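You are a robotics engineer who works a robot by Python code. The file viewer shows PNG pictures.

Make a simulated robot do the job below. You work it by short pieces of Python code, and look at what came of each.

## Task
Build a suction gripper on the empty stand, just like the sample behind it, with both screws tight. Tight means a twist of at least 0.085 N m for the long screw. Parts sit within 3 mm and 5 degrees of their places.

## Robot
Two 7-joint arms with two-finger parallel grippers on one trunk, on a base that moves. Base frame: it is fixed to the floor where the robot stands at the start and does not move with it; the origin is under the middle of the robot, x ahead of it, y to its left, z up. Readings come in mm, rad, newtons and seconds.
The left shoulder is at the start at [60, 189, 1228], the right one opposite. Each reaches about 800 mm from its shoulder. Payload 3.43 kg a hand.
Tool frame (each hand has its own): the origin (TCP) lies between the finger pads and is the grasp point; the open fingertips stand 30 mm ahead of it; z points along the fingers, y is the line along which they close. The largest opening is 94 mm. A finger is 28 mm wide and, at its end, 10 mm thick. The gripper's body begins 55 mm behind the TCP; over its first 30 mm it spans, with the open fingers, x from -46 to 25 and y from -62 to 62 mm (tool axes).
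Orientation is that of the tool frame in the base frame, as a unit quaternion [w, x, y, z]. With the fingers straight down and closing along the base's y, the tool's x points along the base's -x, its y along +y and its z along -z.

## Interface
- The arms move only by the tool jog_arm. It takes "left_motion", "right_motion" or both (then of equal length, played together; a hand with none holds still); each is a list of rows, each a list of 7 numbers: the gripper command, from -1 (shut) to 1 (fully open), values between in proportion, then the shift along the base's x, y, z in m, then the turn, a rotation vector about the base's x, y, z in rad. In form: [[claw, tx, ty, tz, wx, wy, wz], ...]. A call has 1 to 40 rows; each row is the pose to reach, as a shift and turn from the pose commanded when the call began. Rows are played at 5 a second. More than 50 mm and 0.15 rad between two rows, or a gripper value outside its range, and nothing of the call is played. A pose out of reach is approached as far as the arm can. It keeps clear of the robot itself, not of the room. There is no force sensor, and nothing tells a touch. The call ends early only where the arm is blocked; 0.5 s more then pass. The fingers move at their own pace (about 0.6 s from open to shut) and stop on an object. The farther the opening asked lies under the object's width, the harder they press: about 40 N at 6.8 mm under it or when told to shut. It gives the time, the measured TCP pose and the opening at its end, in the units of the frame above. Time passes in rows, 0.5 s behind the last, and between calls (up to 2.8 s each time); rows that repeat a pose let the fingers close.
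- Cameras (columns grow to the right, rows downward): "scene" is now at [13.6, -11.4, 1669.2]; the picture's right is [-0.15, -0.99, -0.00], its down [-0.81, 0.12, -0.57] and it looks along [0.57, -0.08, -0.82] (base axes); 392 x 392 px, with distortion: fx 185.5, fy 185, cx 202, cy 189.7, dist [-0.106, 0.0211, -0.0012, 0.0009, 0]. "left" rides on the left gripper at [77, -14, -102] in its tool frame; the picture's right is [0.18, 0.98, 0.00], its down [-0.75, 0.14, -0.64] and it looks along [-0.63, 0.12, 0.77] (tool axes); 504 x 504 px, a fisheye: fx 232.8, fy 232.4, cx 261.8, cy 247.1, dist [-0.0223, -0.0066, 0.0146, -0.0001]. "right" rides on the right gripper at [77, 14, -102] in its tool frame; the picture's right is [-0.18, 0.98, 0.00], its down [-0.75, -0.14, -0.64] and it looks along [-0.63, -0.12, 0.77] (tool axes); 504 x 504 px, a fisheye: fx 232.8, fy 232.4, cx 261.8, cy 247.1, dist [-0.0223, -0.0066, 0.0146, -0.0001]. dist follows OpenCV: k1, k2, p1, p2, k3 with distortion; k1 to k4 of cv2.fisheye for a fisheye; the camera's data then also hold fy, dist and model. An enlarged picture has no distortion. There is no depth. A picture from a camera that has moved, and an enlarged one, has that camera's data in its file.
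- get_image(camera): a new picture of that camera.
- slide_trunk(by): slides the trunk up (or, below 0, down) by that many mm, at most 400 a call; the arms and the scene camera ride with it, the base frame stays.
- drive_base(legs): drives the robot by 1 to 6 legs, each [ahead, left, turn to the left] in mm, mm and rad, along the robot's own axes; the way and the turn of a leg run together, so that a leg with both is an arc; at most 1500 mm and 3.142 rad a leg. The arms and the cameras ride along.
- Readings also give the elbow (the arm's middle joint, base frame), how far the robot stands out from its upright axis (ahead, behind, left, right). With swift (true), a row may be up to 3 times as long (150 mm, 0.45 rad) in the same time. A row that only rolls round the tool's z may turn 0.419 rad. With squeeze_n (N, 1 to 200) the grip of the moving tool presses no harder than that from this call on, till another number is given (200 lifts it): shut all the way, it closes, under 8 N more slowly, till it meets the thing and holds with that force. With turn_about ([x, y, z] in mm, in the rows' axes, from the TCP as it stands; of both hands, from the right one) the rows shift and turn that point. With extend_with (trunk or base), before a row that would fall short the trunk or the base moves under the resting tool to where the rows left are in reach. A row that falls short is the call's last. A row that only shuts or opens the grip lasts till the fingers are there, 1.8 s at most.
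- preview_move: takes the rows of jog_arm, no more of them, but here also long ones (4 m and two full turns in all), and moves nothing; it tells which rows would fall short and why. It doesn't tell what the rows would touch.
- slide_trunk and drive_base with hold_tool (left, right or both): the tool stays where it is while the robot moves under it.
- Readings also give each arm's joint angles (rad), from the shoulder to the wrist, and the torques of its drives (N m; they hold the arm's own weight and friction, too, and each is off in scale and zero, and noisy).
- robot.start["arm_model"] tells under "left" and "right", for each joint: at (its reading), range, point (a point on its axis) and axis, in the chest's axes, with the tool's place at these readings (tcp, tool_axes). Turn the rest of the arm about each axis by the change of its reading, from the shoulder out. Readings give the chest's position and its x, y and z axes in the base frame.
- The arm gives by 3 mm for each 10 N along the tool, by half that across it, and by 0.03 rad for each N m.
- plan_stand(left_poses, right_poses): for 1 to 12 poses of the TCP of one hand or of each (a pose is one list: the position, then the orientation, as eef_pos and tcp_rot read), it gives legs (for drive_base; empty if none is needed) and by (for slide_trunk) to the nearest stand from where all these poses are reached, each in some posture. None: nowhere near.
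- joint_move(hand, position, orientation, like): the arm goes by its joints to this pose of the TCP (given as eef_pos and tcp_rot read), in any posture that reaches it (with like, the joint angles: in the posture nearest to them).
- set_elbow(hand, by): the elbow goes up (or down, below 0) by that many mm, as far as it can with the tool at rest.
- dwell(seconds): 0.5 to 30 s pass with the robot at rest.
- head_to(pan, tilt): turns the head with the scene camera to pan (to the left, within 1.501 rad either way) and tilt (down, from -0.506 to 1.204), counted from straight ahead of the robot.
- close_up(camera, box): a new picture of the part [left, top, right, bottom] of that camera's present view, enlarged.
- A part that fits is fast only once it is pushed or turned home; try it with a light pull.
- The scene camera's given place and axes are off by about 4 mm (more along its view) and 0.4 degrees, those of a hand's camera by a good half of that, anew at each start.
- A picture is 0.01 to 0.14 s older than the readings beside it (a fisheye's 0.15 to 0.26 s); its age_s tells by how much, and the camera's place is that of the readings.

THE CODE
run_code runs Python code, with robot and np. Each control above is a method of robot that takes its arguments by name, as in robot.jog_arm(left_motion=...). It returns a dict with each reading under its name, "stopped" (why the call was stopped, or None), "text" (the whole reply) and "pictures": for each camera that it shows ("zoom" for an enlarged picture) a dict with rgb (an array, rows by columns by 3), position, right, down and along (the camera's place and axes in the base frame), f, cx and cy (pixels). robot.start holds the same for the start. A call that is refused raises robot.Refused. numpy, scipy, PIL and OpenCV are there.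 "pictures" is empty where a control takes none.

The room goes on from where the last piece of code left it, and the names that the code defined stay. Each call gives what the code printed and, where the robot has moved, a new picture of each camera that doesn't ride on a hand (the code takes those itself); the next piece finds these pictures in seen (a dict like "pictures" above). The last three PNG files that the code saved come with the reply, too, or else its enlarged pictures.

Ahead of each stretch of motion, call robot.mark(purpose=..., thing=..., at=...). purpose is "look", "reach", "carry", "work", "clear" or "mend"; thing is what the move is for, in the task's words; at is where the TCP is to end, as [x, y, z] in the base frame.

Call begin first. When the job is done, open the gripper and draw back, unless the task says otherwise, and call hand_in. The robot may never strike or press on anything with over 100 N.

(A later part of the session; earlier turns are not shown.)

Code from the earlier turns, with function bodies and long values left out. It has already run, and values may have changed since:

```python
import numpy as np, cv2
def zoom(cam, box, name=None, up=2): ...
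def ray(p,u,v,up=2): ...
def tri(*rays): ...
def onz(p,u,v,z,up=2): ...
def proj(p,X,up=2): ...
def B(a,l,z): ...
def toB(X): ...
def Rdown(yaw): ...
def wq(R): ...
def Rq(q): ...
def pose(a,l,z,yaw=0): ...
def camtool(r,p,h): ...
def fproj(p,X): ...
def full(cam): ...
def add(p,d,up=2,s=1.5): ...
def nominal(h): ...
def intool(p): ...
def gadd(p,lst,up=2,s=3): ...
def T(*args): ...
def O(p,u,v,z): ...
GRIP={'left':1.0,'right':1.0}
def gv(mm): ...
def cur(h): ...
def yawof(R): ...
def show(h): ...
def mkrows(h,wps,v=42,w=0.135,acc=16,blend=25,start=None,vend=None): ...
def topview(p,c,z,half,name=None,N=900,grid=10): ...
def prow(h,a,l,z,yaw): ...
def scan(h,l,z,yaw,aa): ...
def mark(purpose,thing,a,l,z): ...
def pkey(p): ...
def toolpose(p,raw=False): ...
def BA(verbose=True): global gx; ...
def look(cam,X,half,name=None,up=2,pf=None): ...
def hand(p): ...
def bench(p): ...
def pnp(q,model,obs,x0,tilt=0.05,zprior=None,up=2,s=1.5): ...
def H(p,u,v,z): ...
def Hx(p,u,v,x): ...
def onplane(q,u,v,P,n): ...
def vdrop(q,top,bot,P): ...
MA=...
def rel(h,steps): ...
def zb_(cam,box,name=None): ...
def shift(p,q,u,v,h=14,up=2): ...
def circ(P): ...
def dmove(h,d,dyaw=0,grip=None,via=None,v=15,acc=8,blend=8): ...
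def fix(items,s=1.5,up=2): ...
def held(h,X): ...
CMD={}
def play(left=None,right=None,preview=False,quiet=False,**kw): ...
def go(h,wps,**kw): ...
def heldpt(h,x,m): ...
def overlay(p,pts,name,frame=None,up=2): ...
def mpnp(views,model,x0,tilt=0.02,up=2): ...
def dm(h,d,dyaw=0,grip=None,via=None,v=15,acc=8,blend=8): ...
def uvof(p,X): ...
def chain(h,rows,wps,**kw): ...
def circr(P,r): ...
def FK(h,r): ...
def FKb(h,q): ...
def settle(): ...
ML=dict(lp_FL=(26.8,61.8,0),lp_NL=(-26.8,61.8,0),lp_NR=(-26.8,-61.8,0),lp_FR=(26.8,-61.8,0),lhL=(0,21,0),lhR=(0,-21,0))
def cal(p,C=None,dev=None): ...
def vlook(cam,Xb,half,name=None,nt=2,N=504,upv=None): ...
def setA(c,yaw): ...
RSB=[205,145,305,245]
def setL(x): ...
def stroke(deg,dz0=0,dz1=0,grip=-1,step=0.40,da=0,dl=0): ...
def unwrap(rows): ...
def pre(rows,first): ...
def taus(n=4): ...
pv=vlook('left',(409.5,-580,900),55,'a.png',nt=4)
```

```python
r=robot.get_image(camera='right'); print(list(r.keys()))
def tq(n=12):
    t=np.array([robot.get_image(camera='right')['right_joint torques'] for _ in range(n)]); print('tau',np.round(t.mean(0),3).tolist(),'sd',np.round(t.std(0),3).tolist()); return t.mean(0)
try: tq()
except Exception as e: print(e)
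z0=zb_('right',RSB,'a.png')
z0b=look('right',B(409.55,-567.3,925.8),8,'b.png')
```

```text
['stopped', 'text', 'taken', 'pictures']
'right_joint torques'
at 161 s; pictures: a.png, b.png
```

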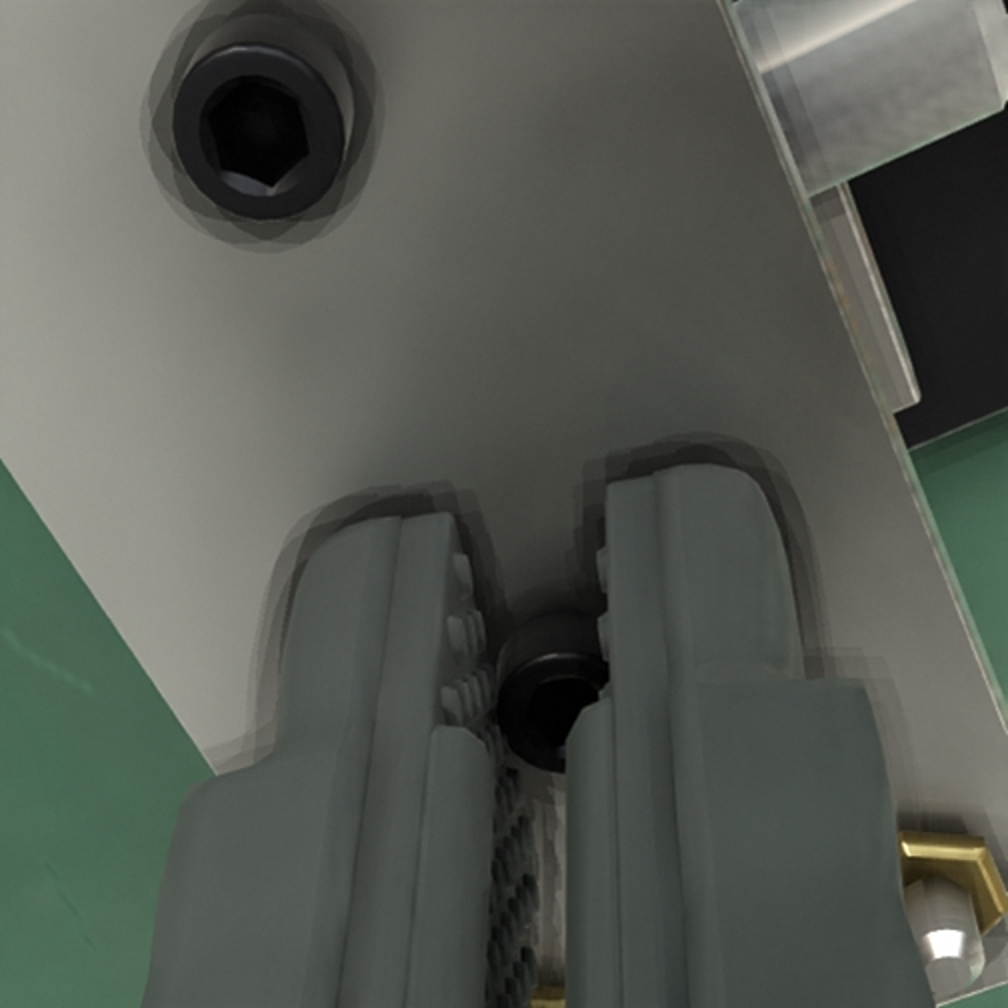

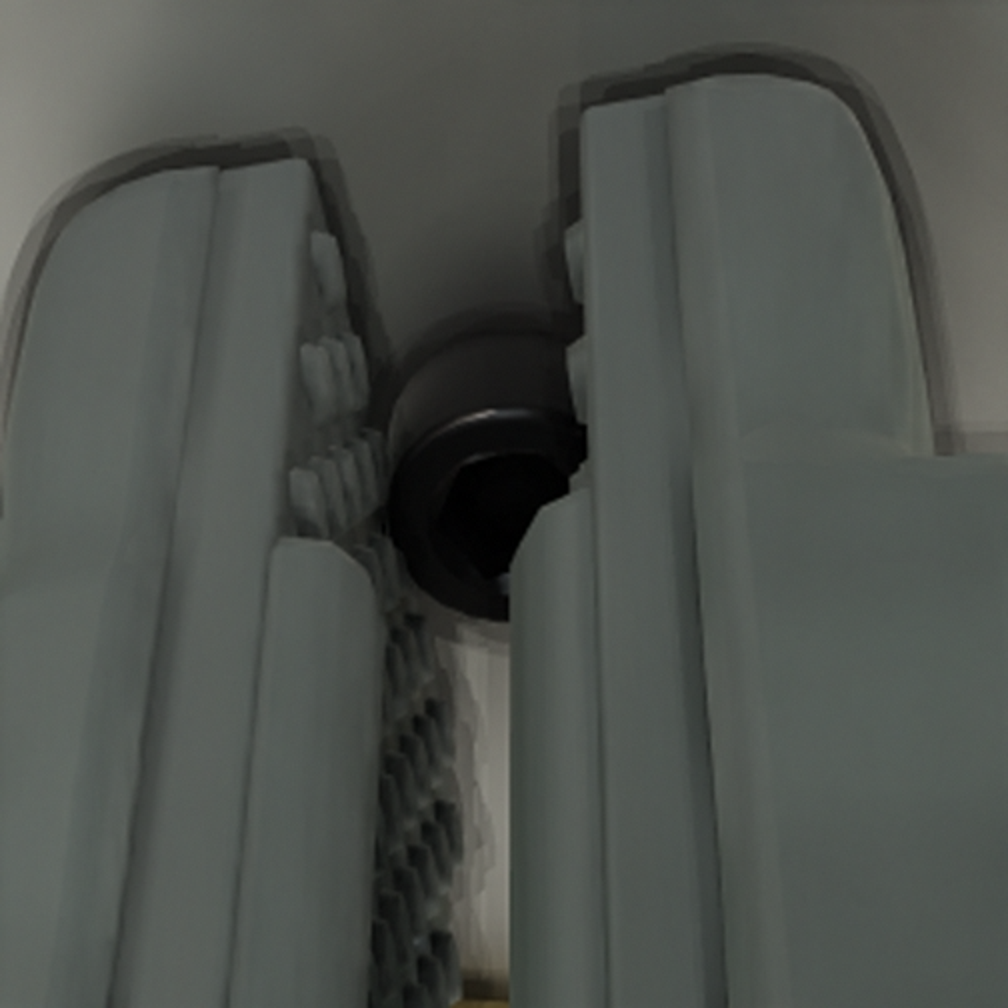

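```python
mark('work','long screw (left): turn it down',409.5,-567.5,950)
play(right=stroke(-180,-0.2,-1.0,step=0.36)); settle(); show('right')
pv=vlook('left',(409.5,-580,900),55,'a.png',nt=4)
pv2=vlook('left',(409.5,-567.5,922),14,'b.png',nt=2)
z1=zb_('right',RSB,'c.png')
```

```text
10 rows, t 163.3 stopped None
right TCP(bench) [409.33, -567.57, 950.88] yaw -105.32 tilt mrad [-5.2, -2.9] gap 8.3 read [ 409.  -568.4  949.2] q [-0.824, 0.304, 1.162, 1.679, 1.389, 0.002, 1.285] tau [-1.03, -8.46, -6.09, -0.84, 0.09, -0.39, 0.14]
   meas-cmd [-0.2 -0.4  1.2] [-3.7  4.4 -5. ]
right TCP(bench) [409.32, -567.97, 949.86] yaw -105.10 tilt mrad [-5.5, -2.4] gap 8.3 read [ 408.9 -568.5  949.2] q [-0.824, 0.305, 1.159, 1.681, 1.388, 0.002, 1.283] tau [-0.79, -8.83, -5.29, -0.76, 0.03, -0.3, 0.05]
at 164 s; pictures: scene, a.png, b.png, c.png
```

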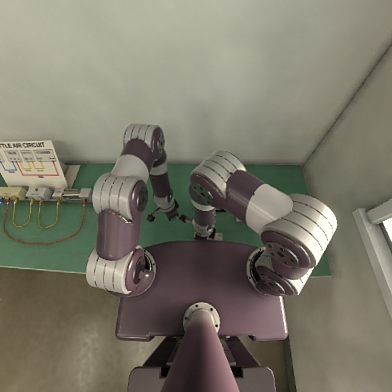

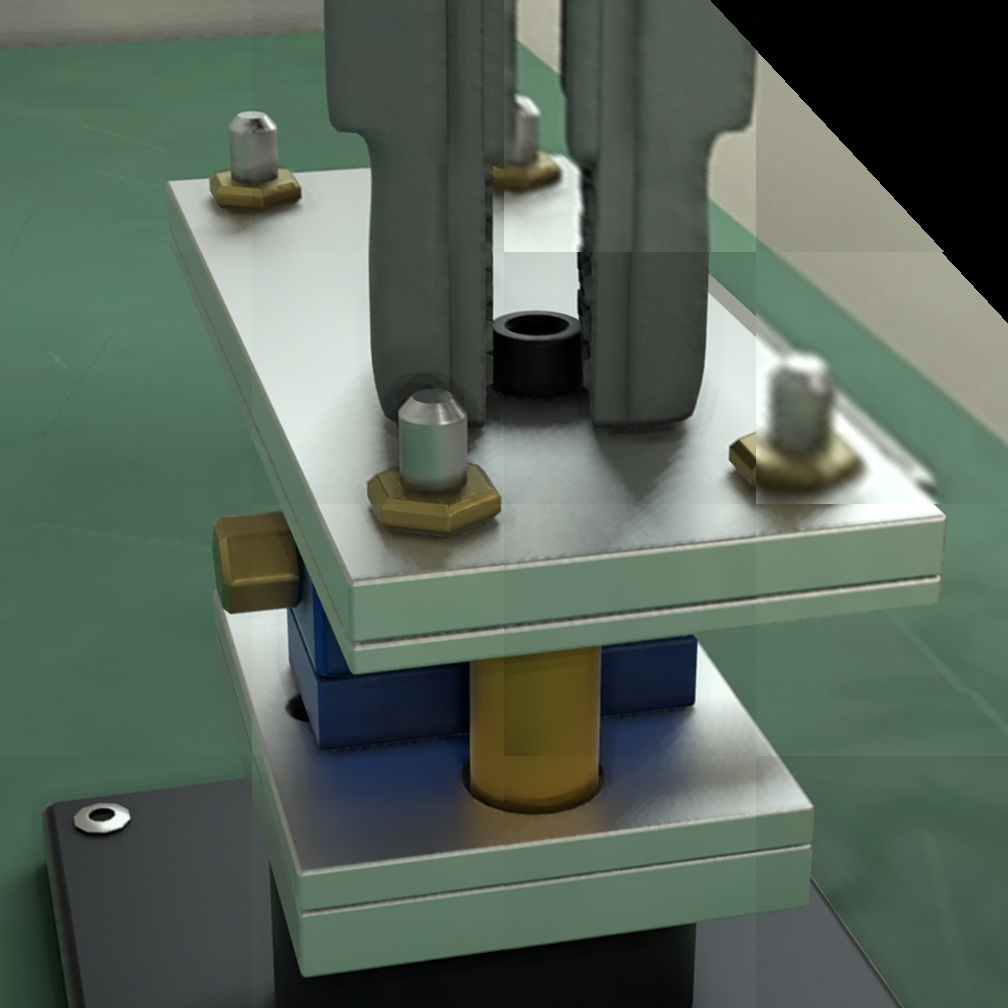

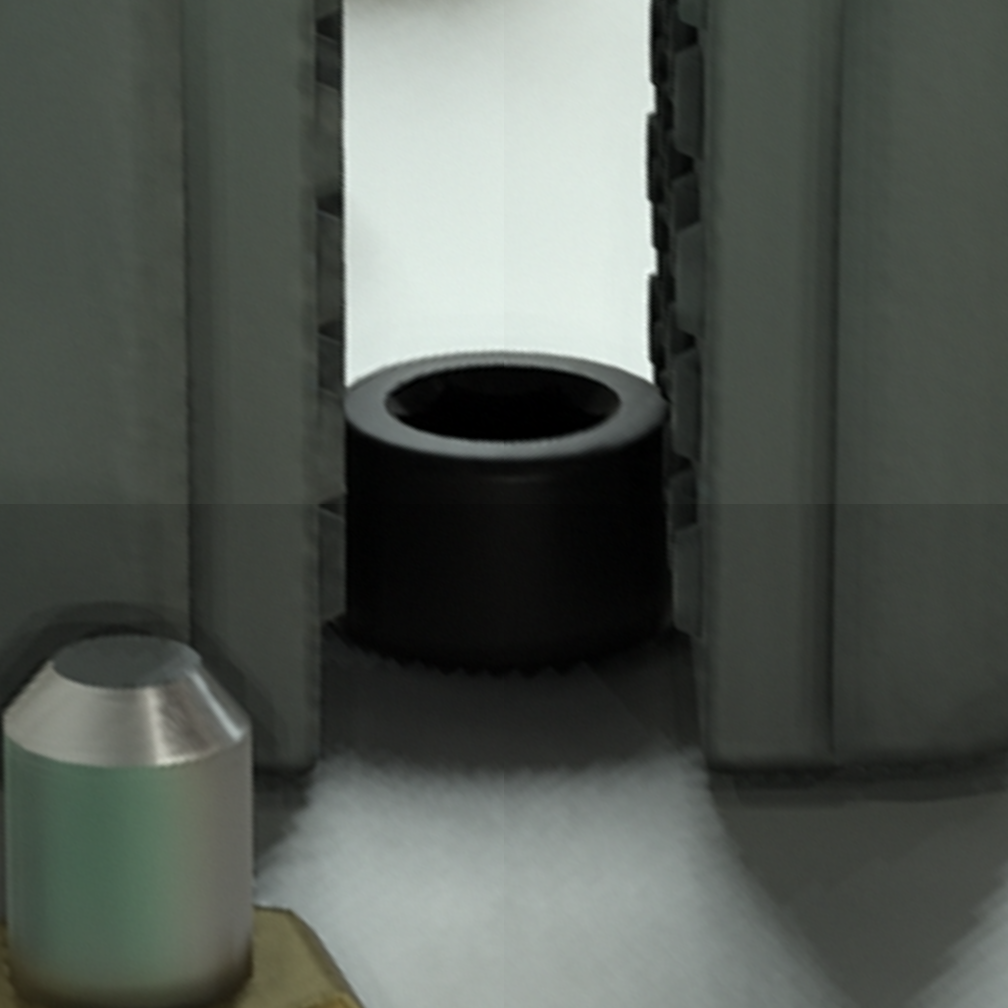

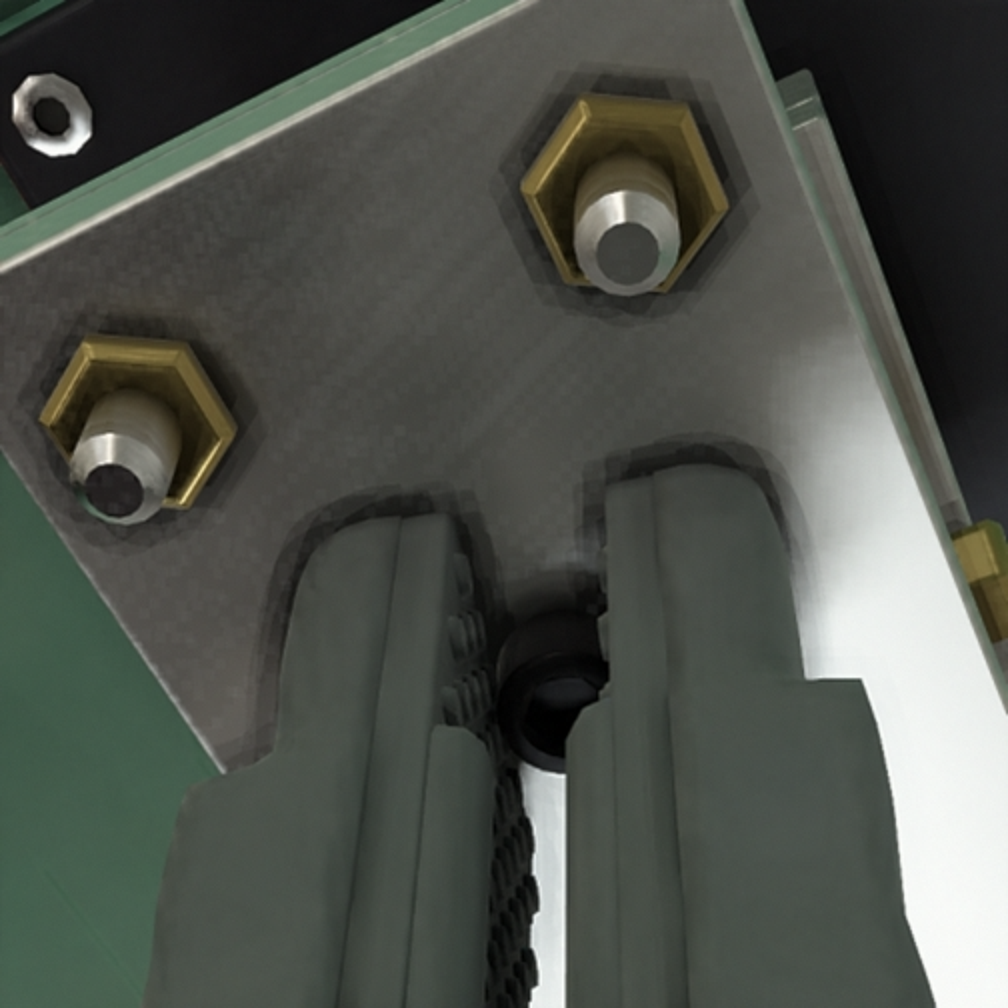

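```python
z1b=look('right',B(409.4,-567.7,925.3),8,'a.png')
play(right=stroke(-75,-0.1,-0.25,step=0.25)); settle(); show('right')
z2b=look('right',B(409.4,-567.7,925.3),8,'b.png')
pv=vlook('left',(409.5,-580,900),55,'c.png',nt=4)
```

```text
7 rows, t 165.4 stopped None
right TCP(bench) [410.23, -568.6, 948.89] yaw -179.94 tilt mrad [-0.2, 4.8] gap 8.3 read [ 409.4 -568.4  948.9] q [-0.819, 0.291, 1.182, 1.669, 2.037, 0.005, 1.937] tau [-0.54, -7.32, -5.21, -0.28, 0.14, -0.53, 0.15]
   meas-cmd [ 0.7 -1.3 -0.8] [ 3.  -0.4  3.1]
right TCP(bench) [410.15, -568.54, 948.9] yaw -179.89 tilt mrad [-0.5, 4.7] gap 8.3 read [ 409.3 -568.4  948.9] q [-0.819, 0.291, 1.182, 1.669, 2.035, 0.005, 1.936] tau [-0.41, -7.52, -5.02, -0.23, 0.0, -0.5, 0.06]
at 166 s; pictures: scene, a.png, b.png, c.png
```

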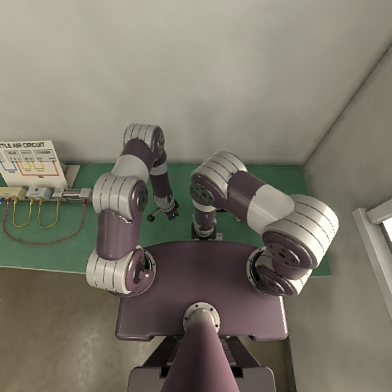

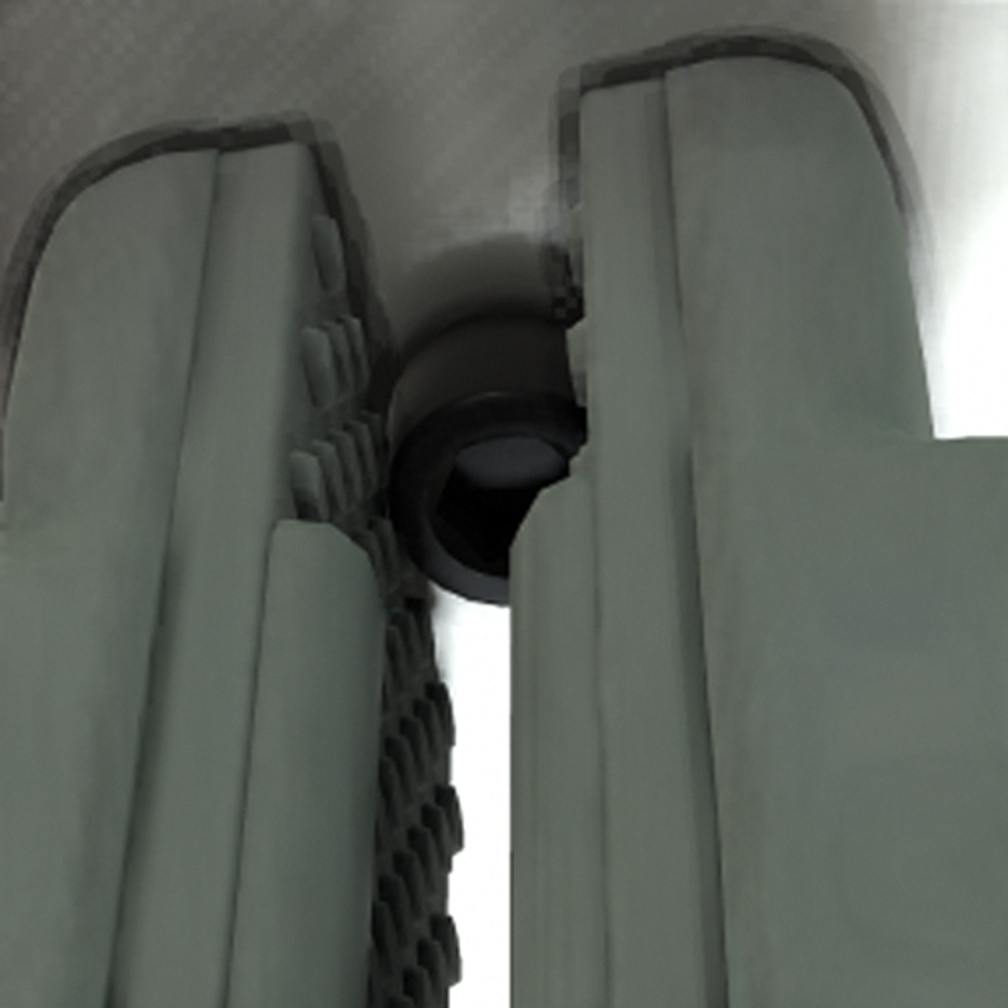

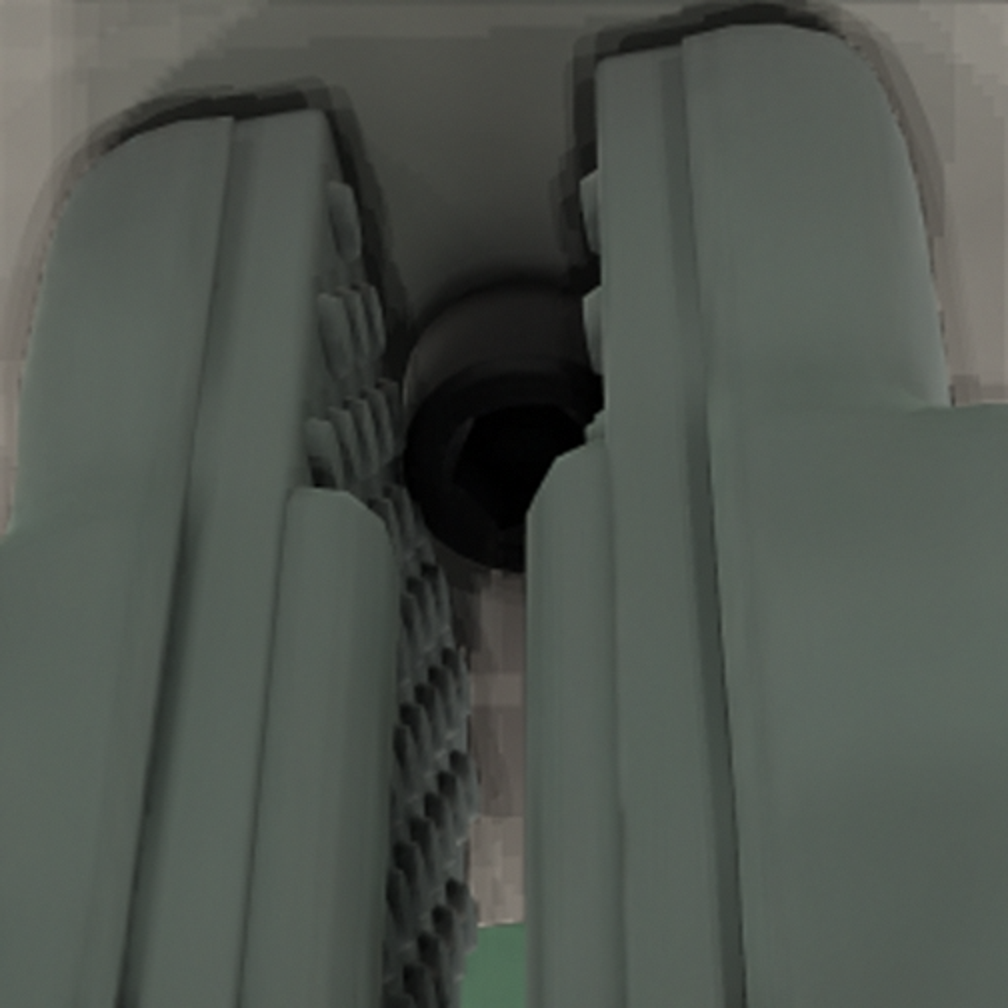

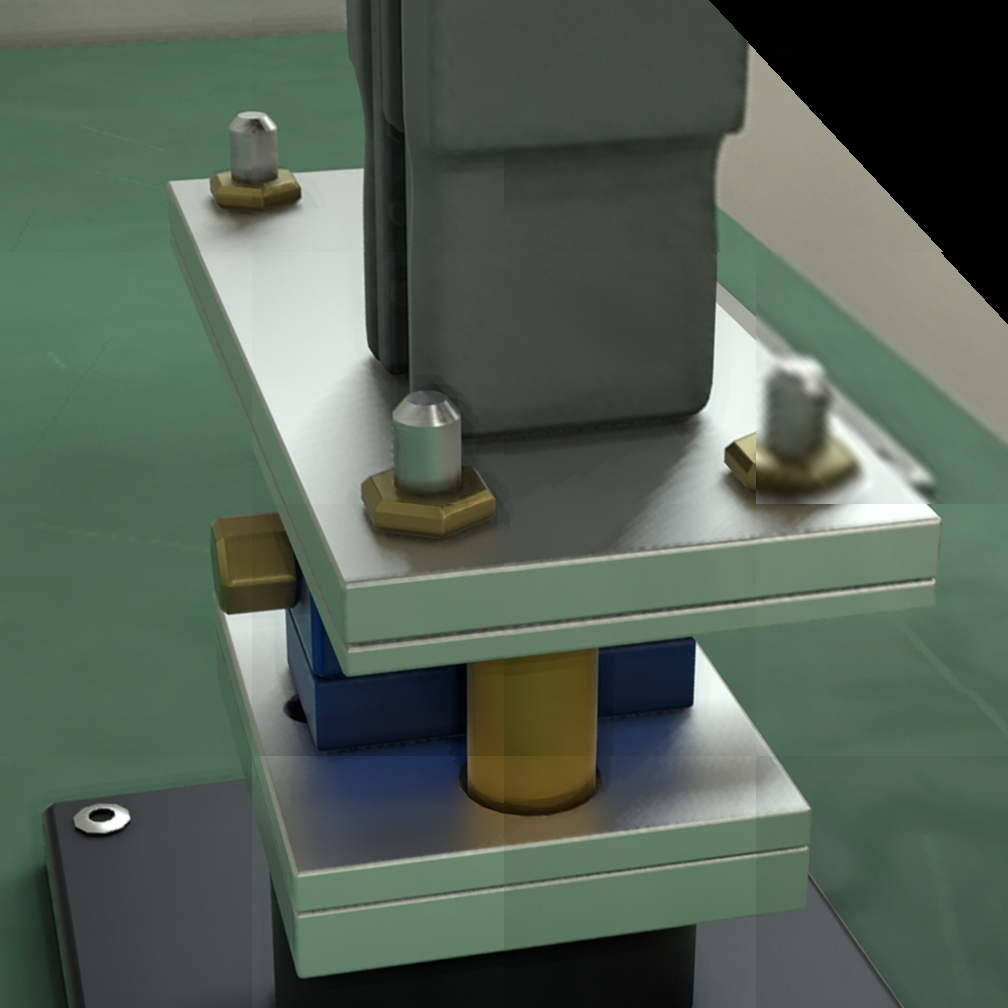

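```python
play(right=stroke(-103,0,-0.15,step=0.25)); settle(); show('right')
z3b=look('right',B(409.4,-567.7,925.3),8,'a.png')
pv2=vlook('left',(409.5,-567.5,922),14,'b.png',nt=2)
pv=vlook('left',(409.5,-580,900),55,'c.png',nt=4)
```

```text
9 rows, t 168.1 stopped None
right TCP(bench) [409.87, -566.91, 948.96] yaw 77.17 tilt mrad [-1.9, -3.9] gap 8.3 read [ 409.2 -568.1  948.7] q [-0.826, 0.302, 1.169, 1.672, 2.88, 0.0, 2.894] tau [-0.46, -8.32, -4.39, -0.62, 0.1, -0.49, 0.28]
   meas-cmd [ 0.2  0.7 -0.4] [-3.8  4.6  4.2]
right TCP(bench) [409.87, -566.82, 949.05] yaw 77.19 tilt mrad [-2.1, -4.0] gap 8.3 read [ 409.2 -568.1  948.7] q [-0.826, 0.302, 1.169, 1.672, 2.88, 0.0, 2.894] tau [-0.55, -8.08, -4.48, -0.25, 0.06, -0.51, 0.11]
at 169 s; pictures: scene, a.png, b.png, c.png
```

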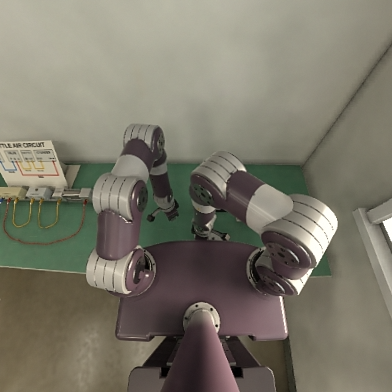

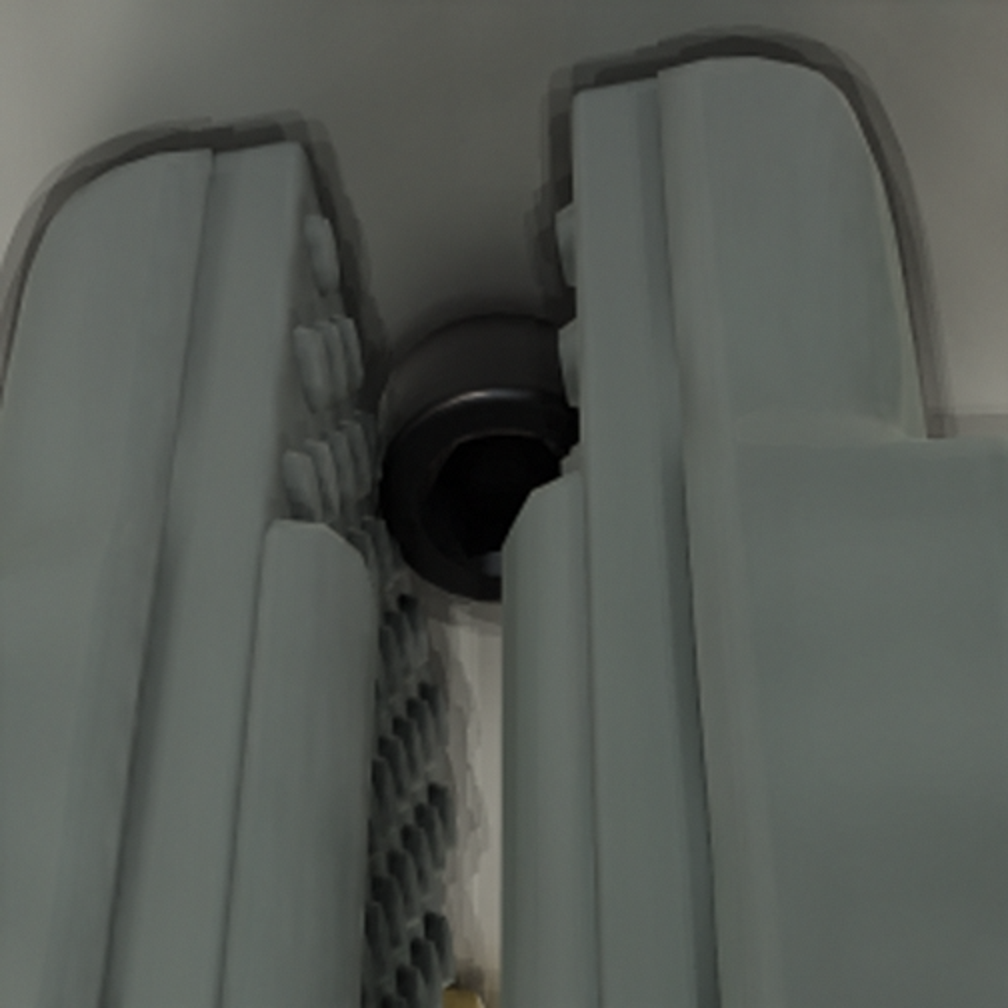

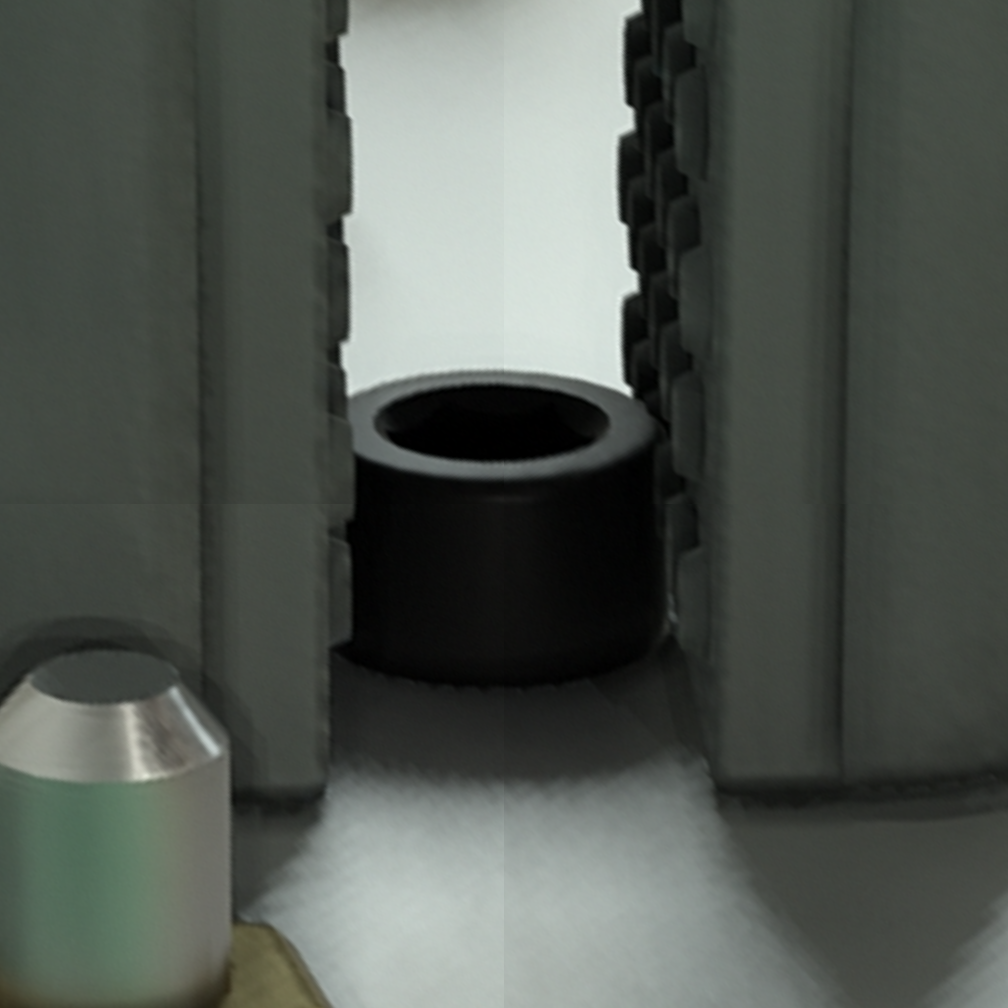

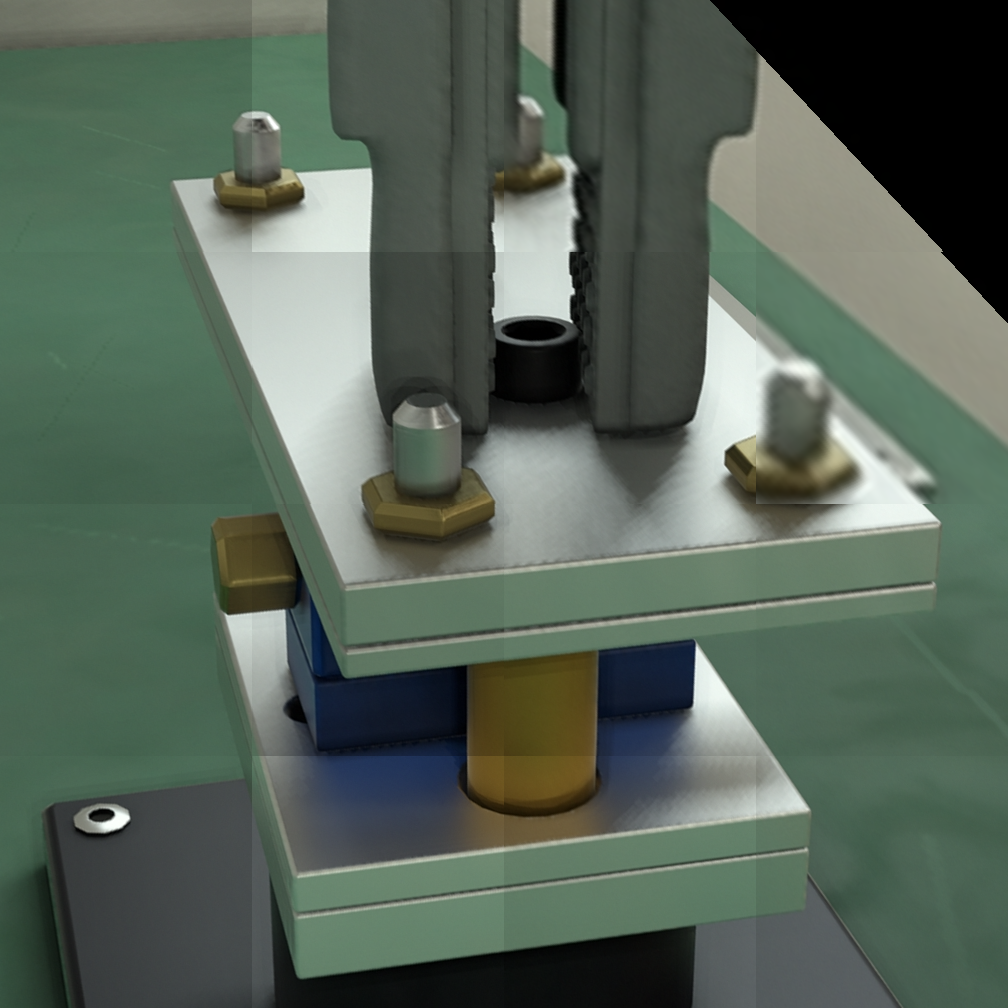

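```python
fix([(pv,{'FR':(102,817)})])
x=pnp(bench(pv),ML,{'lp_FL':(346,585),'lp_NL':(940,522),'lp_FR':(172,180),'nFL':(427,401),'nFR':(257,116)},(409.5,-588.5,919.3,0),tilt=0.05)
xa=pnp(bench(pv),MA,{'a1':(297,875),'a2':(808,812),'a4':(216,593)},(409.5,-588.5,873.1,0),tilt=0.005)
pv3=vlook('left',(409.5,-560,893),32,'a.png',nt=3)
pv4=vlook('left',(409.5,-560,868),32,'b.png',nt=3)
pv5=vlook('left',(425,-610,905),32,'c.png',nt=3)
```

```text
fix [-0.4, -0.4, 0.39, -0.35, 0.06, -0.3] sd [0.39, 0.6, 0.47] res px [0.3, -0.3]
pos [408.56, -590.36, 918.37] rx,ry,yaw deg [-0.27, -0.15, -0.98] sd [0.14, 0.53, 0.21] [0.1, 0.2, 0.09] rms px 0.5
pos [408.38, -590.01, 871.83] rx,ry,yaw deg [0.03, -0.22, -1.66] sd [0.19, 0.72, 0.43] [0.19, 0.2, 0.2] rms px 0.5
at 169 s; pictures: a.png, b.png, c.png
```

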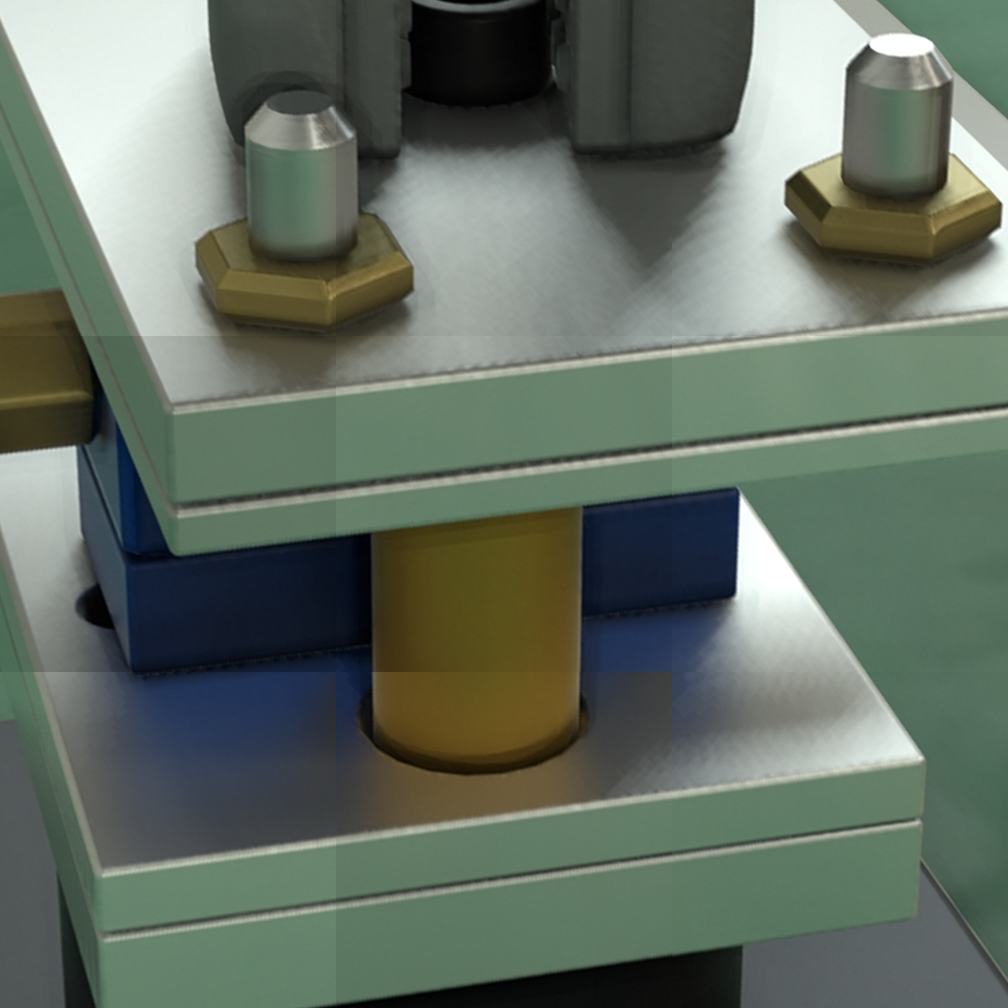

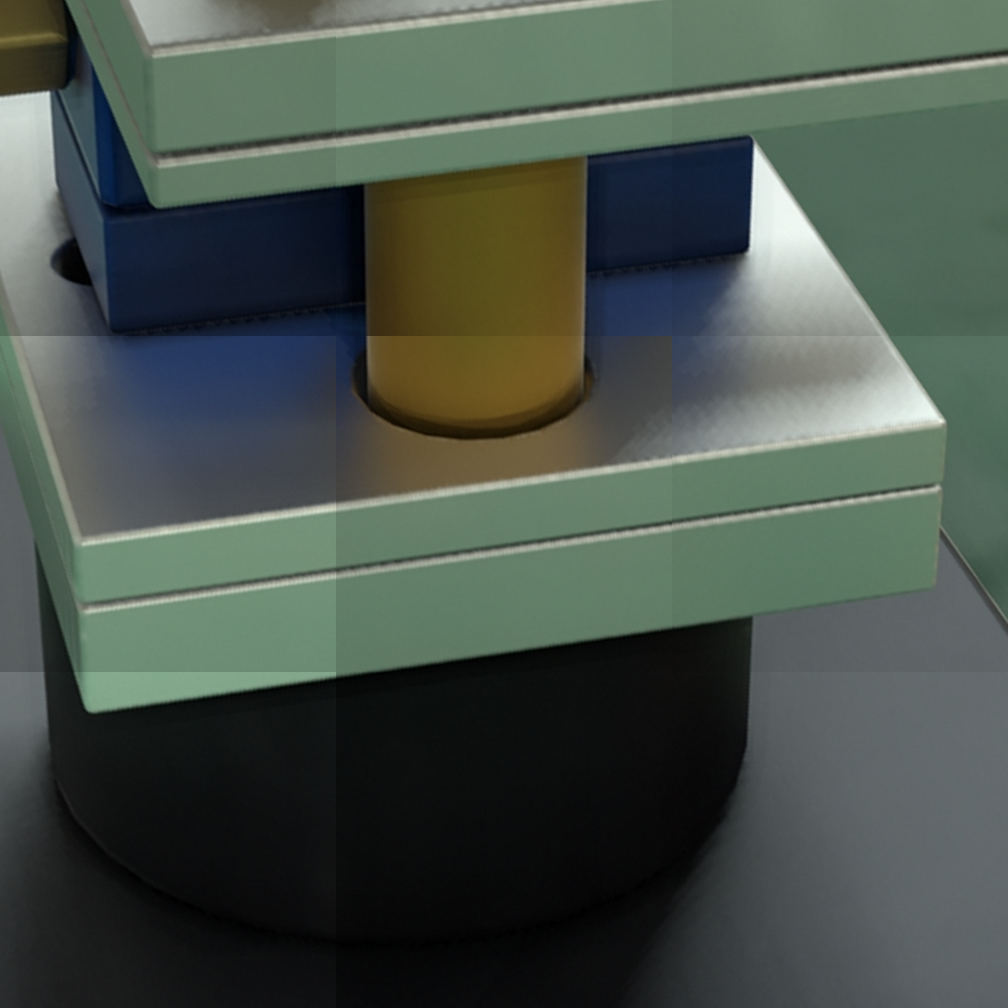

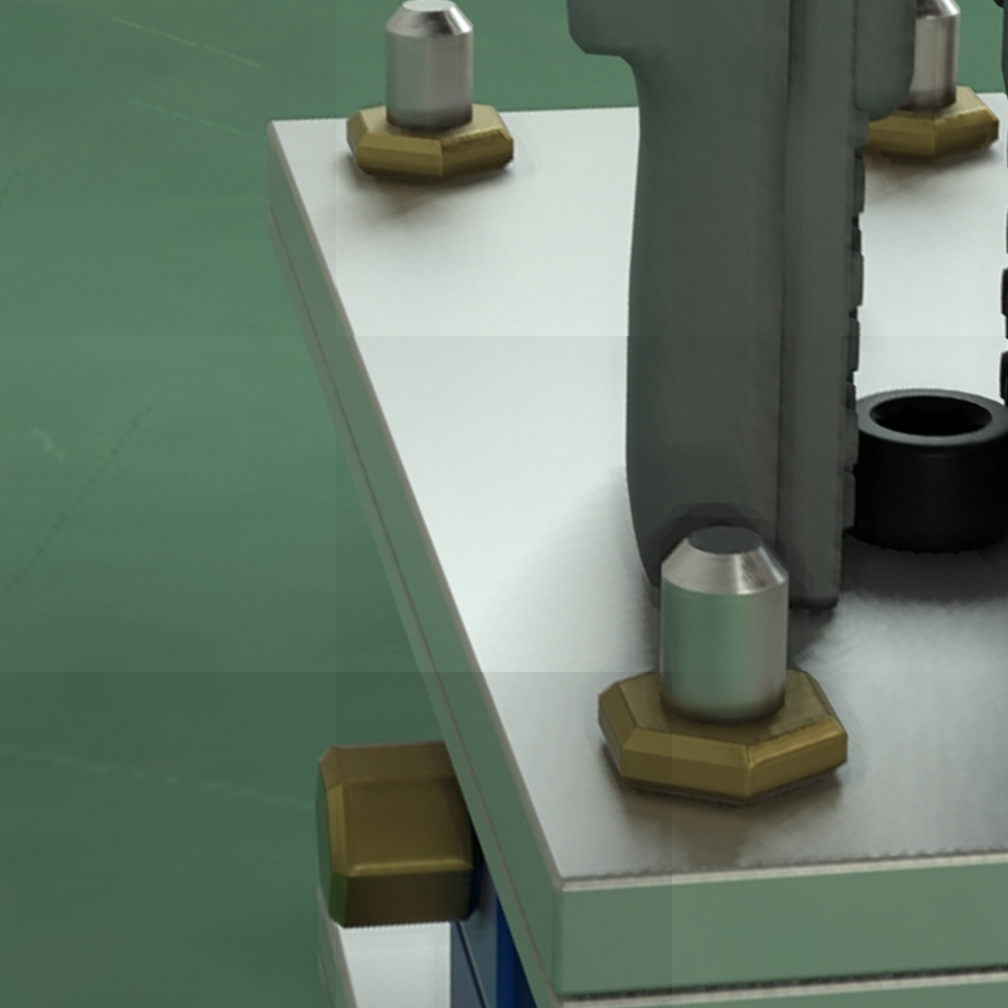

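```python
zr=zb_('right',[205,135,305,235],'a.png')
zr2=look('right',B(408.7,-609.6,926.8),9,'b.png')
```

```text
at 169 s; pictures: a.png, b.png
```

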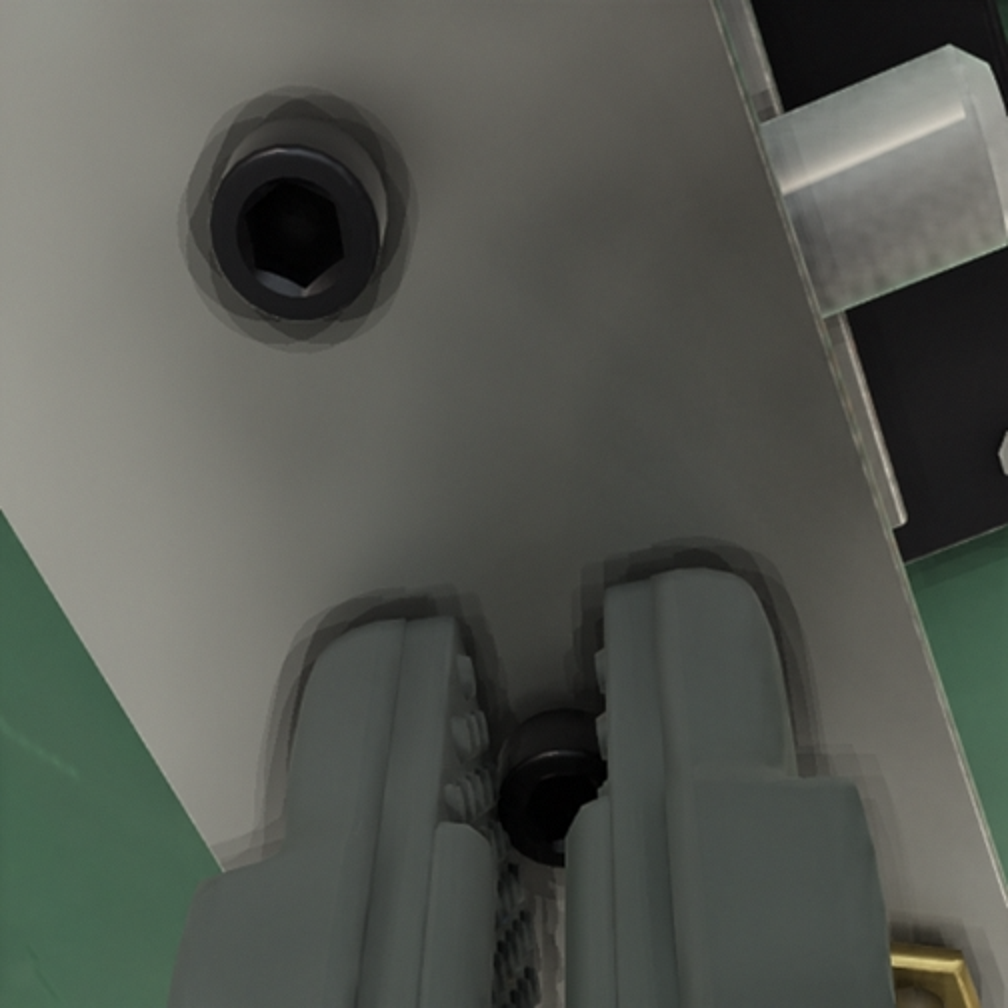

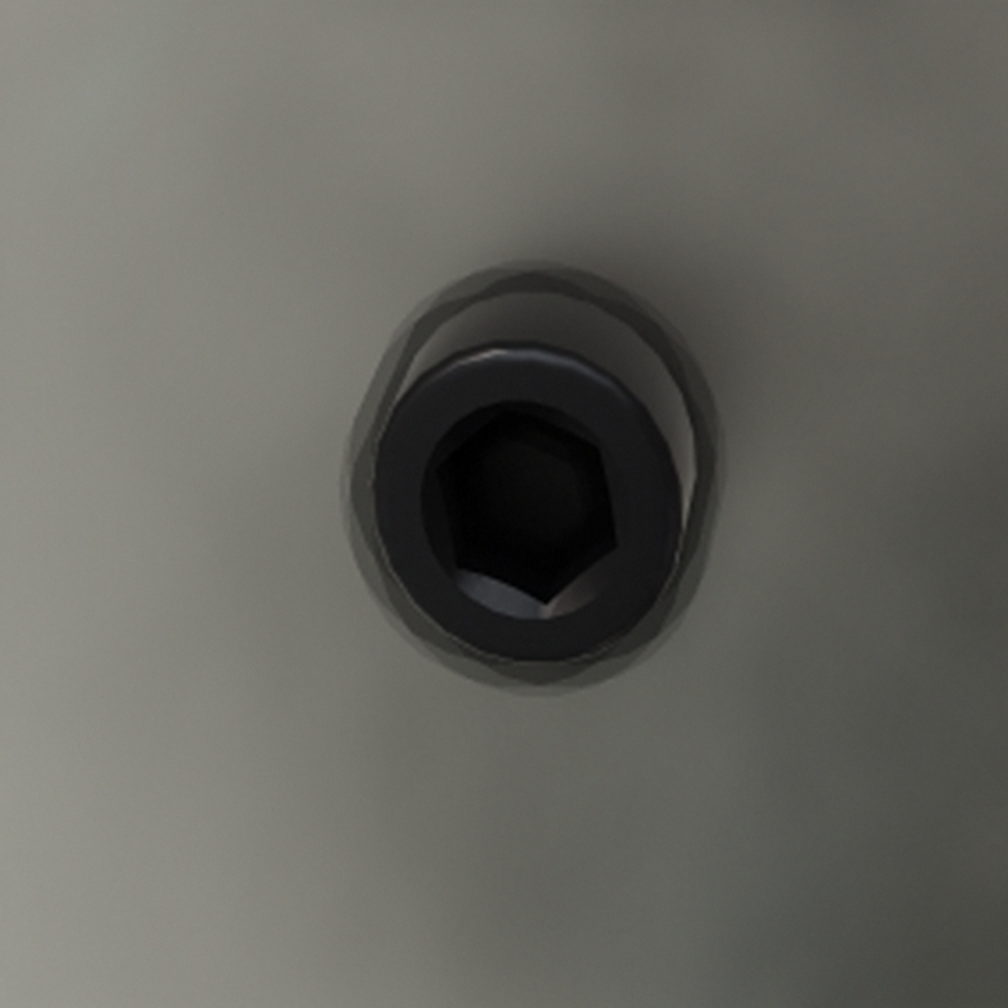

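```python
for z in (-24,-24.5,-25,-25.5): print('L',z,np.round(H(z3b,487,497,z),2), O(z3b,487,497,949+z))
for z in (-22,-23,-24): print('R',z,np.round(H(zr2,527,509,z),2), O(zr2,527,509,949+z))
print('side L head top', O(pv2,493,421,925.0), O(pv2,493,421,924.5))
print(toB(CMD['right'][0]), np.degrees(yawof(CMD['right'][1])))
print(robot.start['arm_model']['right'])
```

```text
L -24 [ -1.   -0.4 -24. ] [ 410.  -567.9  925. ]
L -24.5 [ -0.7  -0.5 -24.5] [ 410.2 -567.6  924.5]
L -25 [ -0.4  -0.5 -25. ] [ 410.3 -567.4  924. ]
L -25.5 [ -0.1  -0.6 -25.5] [ 410.4 -567.1  923.5]
R -22 [-42.   -7.8 -22. ] [ 408.2 -609.6  927. ]
R -23 [-41.8  -8.  -23. ] [ 408.4 -609.4  926. ]
R -24 [-41.5  -8.2 -24. ] [ 408.7 -609.1  925. ]
side L head top [ 409.2 -567.5  925. ] [ 408.9 -568.9  924.5]
[ 409.7 -567.4  949.3] 76.99339096261076
{'at': [0.29583, 0.17, 0.27192, 2.28621, -0.00017, 0.41347, -0.29583], 'range': [[-2.25147, 2.25147], [-0.31416, 2.70526], [-0.45379, 1.65806], [0.03491, 2.56563], [-2.86234, 2.86234], [-2.00713, 0.95993], [-3.00197, 3.00197]], 'point': [[59.0, -188.3, -99.5], [58.9, -188.3, 0.5], [84.4, -196.0, 157.0], [179.2, -224.9, 285.8], [242.9, -244.3, 220.6], [313.8, -265.9, 52.2], [313.8, -266.0, -17.8]], 'axis': [[0.0009, -0.0005, -1.0], [0.2916, 0.9565, -0.0002], [0.2916, 0.9565, -0.0002], [0.2916, 0.9565, -0.0002], [0.3851, -0.1176, -0.9153], [0.2914, 0.9566, -0.0002], [0.0009, -0.0005, -1.0]], 'slides': [False, False, False, False, False, False, False], 'tcp': [313.9, -266.0, -152.8], 'tool_axes': [[-1.0, -0.0002, -0.0009], [-0.0002, 1.0, -0.0005], [0.0009, -0.0005, -1.0]]}
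at 169 s; pictures: none, as the robot has not moved
```

```python
def sm(x): x=np.clip(x,0,1); return x*x*(3-2*x)
def spin(deg,path,grip,step=0.37):
    a=np.radians(deg); n=int(np.ceil(abs(a)/step))+1
    w=np.ones(n); w[0]=w[-1]=0.5; f=np.cumsum(w)/w.sum(); t=np.arange(1,n+1)/n
    return [[float(grip)]+[float(v) for v in B(*path(tt))/1000]+[0.,0.,float(a*x)] for x,tt in zip(f,t)]
p0=toB(CMD['right'][0]); tgt=np.array([408.3,-609.4,951.4]); d=tgt-p0
mark('reach','long screw (right)',*tgt)
g=gv(15)
rows=rel('right',[(g,0,0,0)])+spin(390,lambda t:(d[0]*sm((t-0.25)/0.75),d[1]*sm((t-0.25)/0.75),13*sm(t/0.25)),g)
play(right=rows,swift=True)
p0=toB(CMD['right'][0]); d=tgt-p0
play(right=spin(268,lambda t:(d[0]*sm(t/0.4),d[1]*sm(t/0.4),d[2]*sm((t-0.2)/0.8)),g),swift=True); settle(); show('right')
zr=zb_('right',RSB,'a.png')
pv=vlook('left',(409.5,-580,900),55,'c.png',nt=4)
pv2=vlook('left',(409.5,-567.5,922),14,'b.png',nt=2)
```

```text
21 rows, t 173.8 stopped None
right TCP(bench) [407.28, -609.41, 962.04] yaw 107.13 tilt mrad [-2.5, 1.6] gap 14.8 read [ 408.  -610.6  960.5] q [-0.695, 0.101, 1.356, 1.686, -0.702, -0.002, -0.461] tau [-0.83, -6.68, -6.03, -0.88, 0.16, -0.1, 0.12]
   meas-cmd [-1.  -0.  -0.2] [1.7 4.3 2.4]
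14 rows, t 177.1 stopped None
right TCP(bench) [408.02, -610.03, 951.32] yaw 14.88 tilt mrad [0.2, 0.3] gap 14.8 read [ 407.9 -610.6  951. ] q [-0.698, 0.099, 1.429, 1.611, -2.882, 0.002, -2.951] tau [-0.53, -7.52, -5.82, -1.04, 0.17, -0.18, 0.05]
   meas-cmd [-0.3 -0.6 -0.1] [ 1.   0.  -2.6]
right TCP(bench) [407.93, -609.72, 951.63] yaw 14.89 tilt mrad [-0.9, -0.0] gap 14.8 read [ 407.8 -610.4  951.4] q [-0.698, 0.099, 1.428, 1.613, -2.88, 0.0, -2.953] tau [-0.97, -6.92, -5.73, -0.96, 0.08, -0.1, 0.14]
at 178 s; pictures: scene, a.png, c.png, b.png
```

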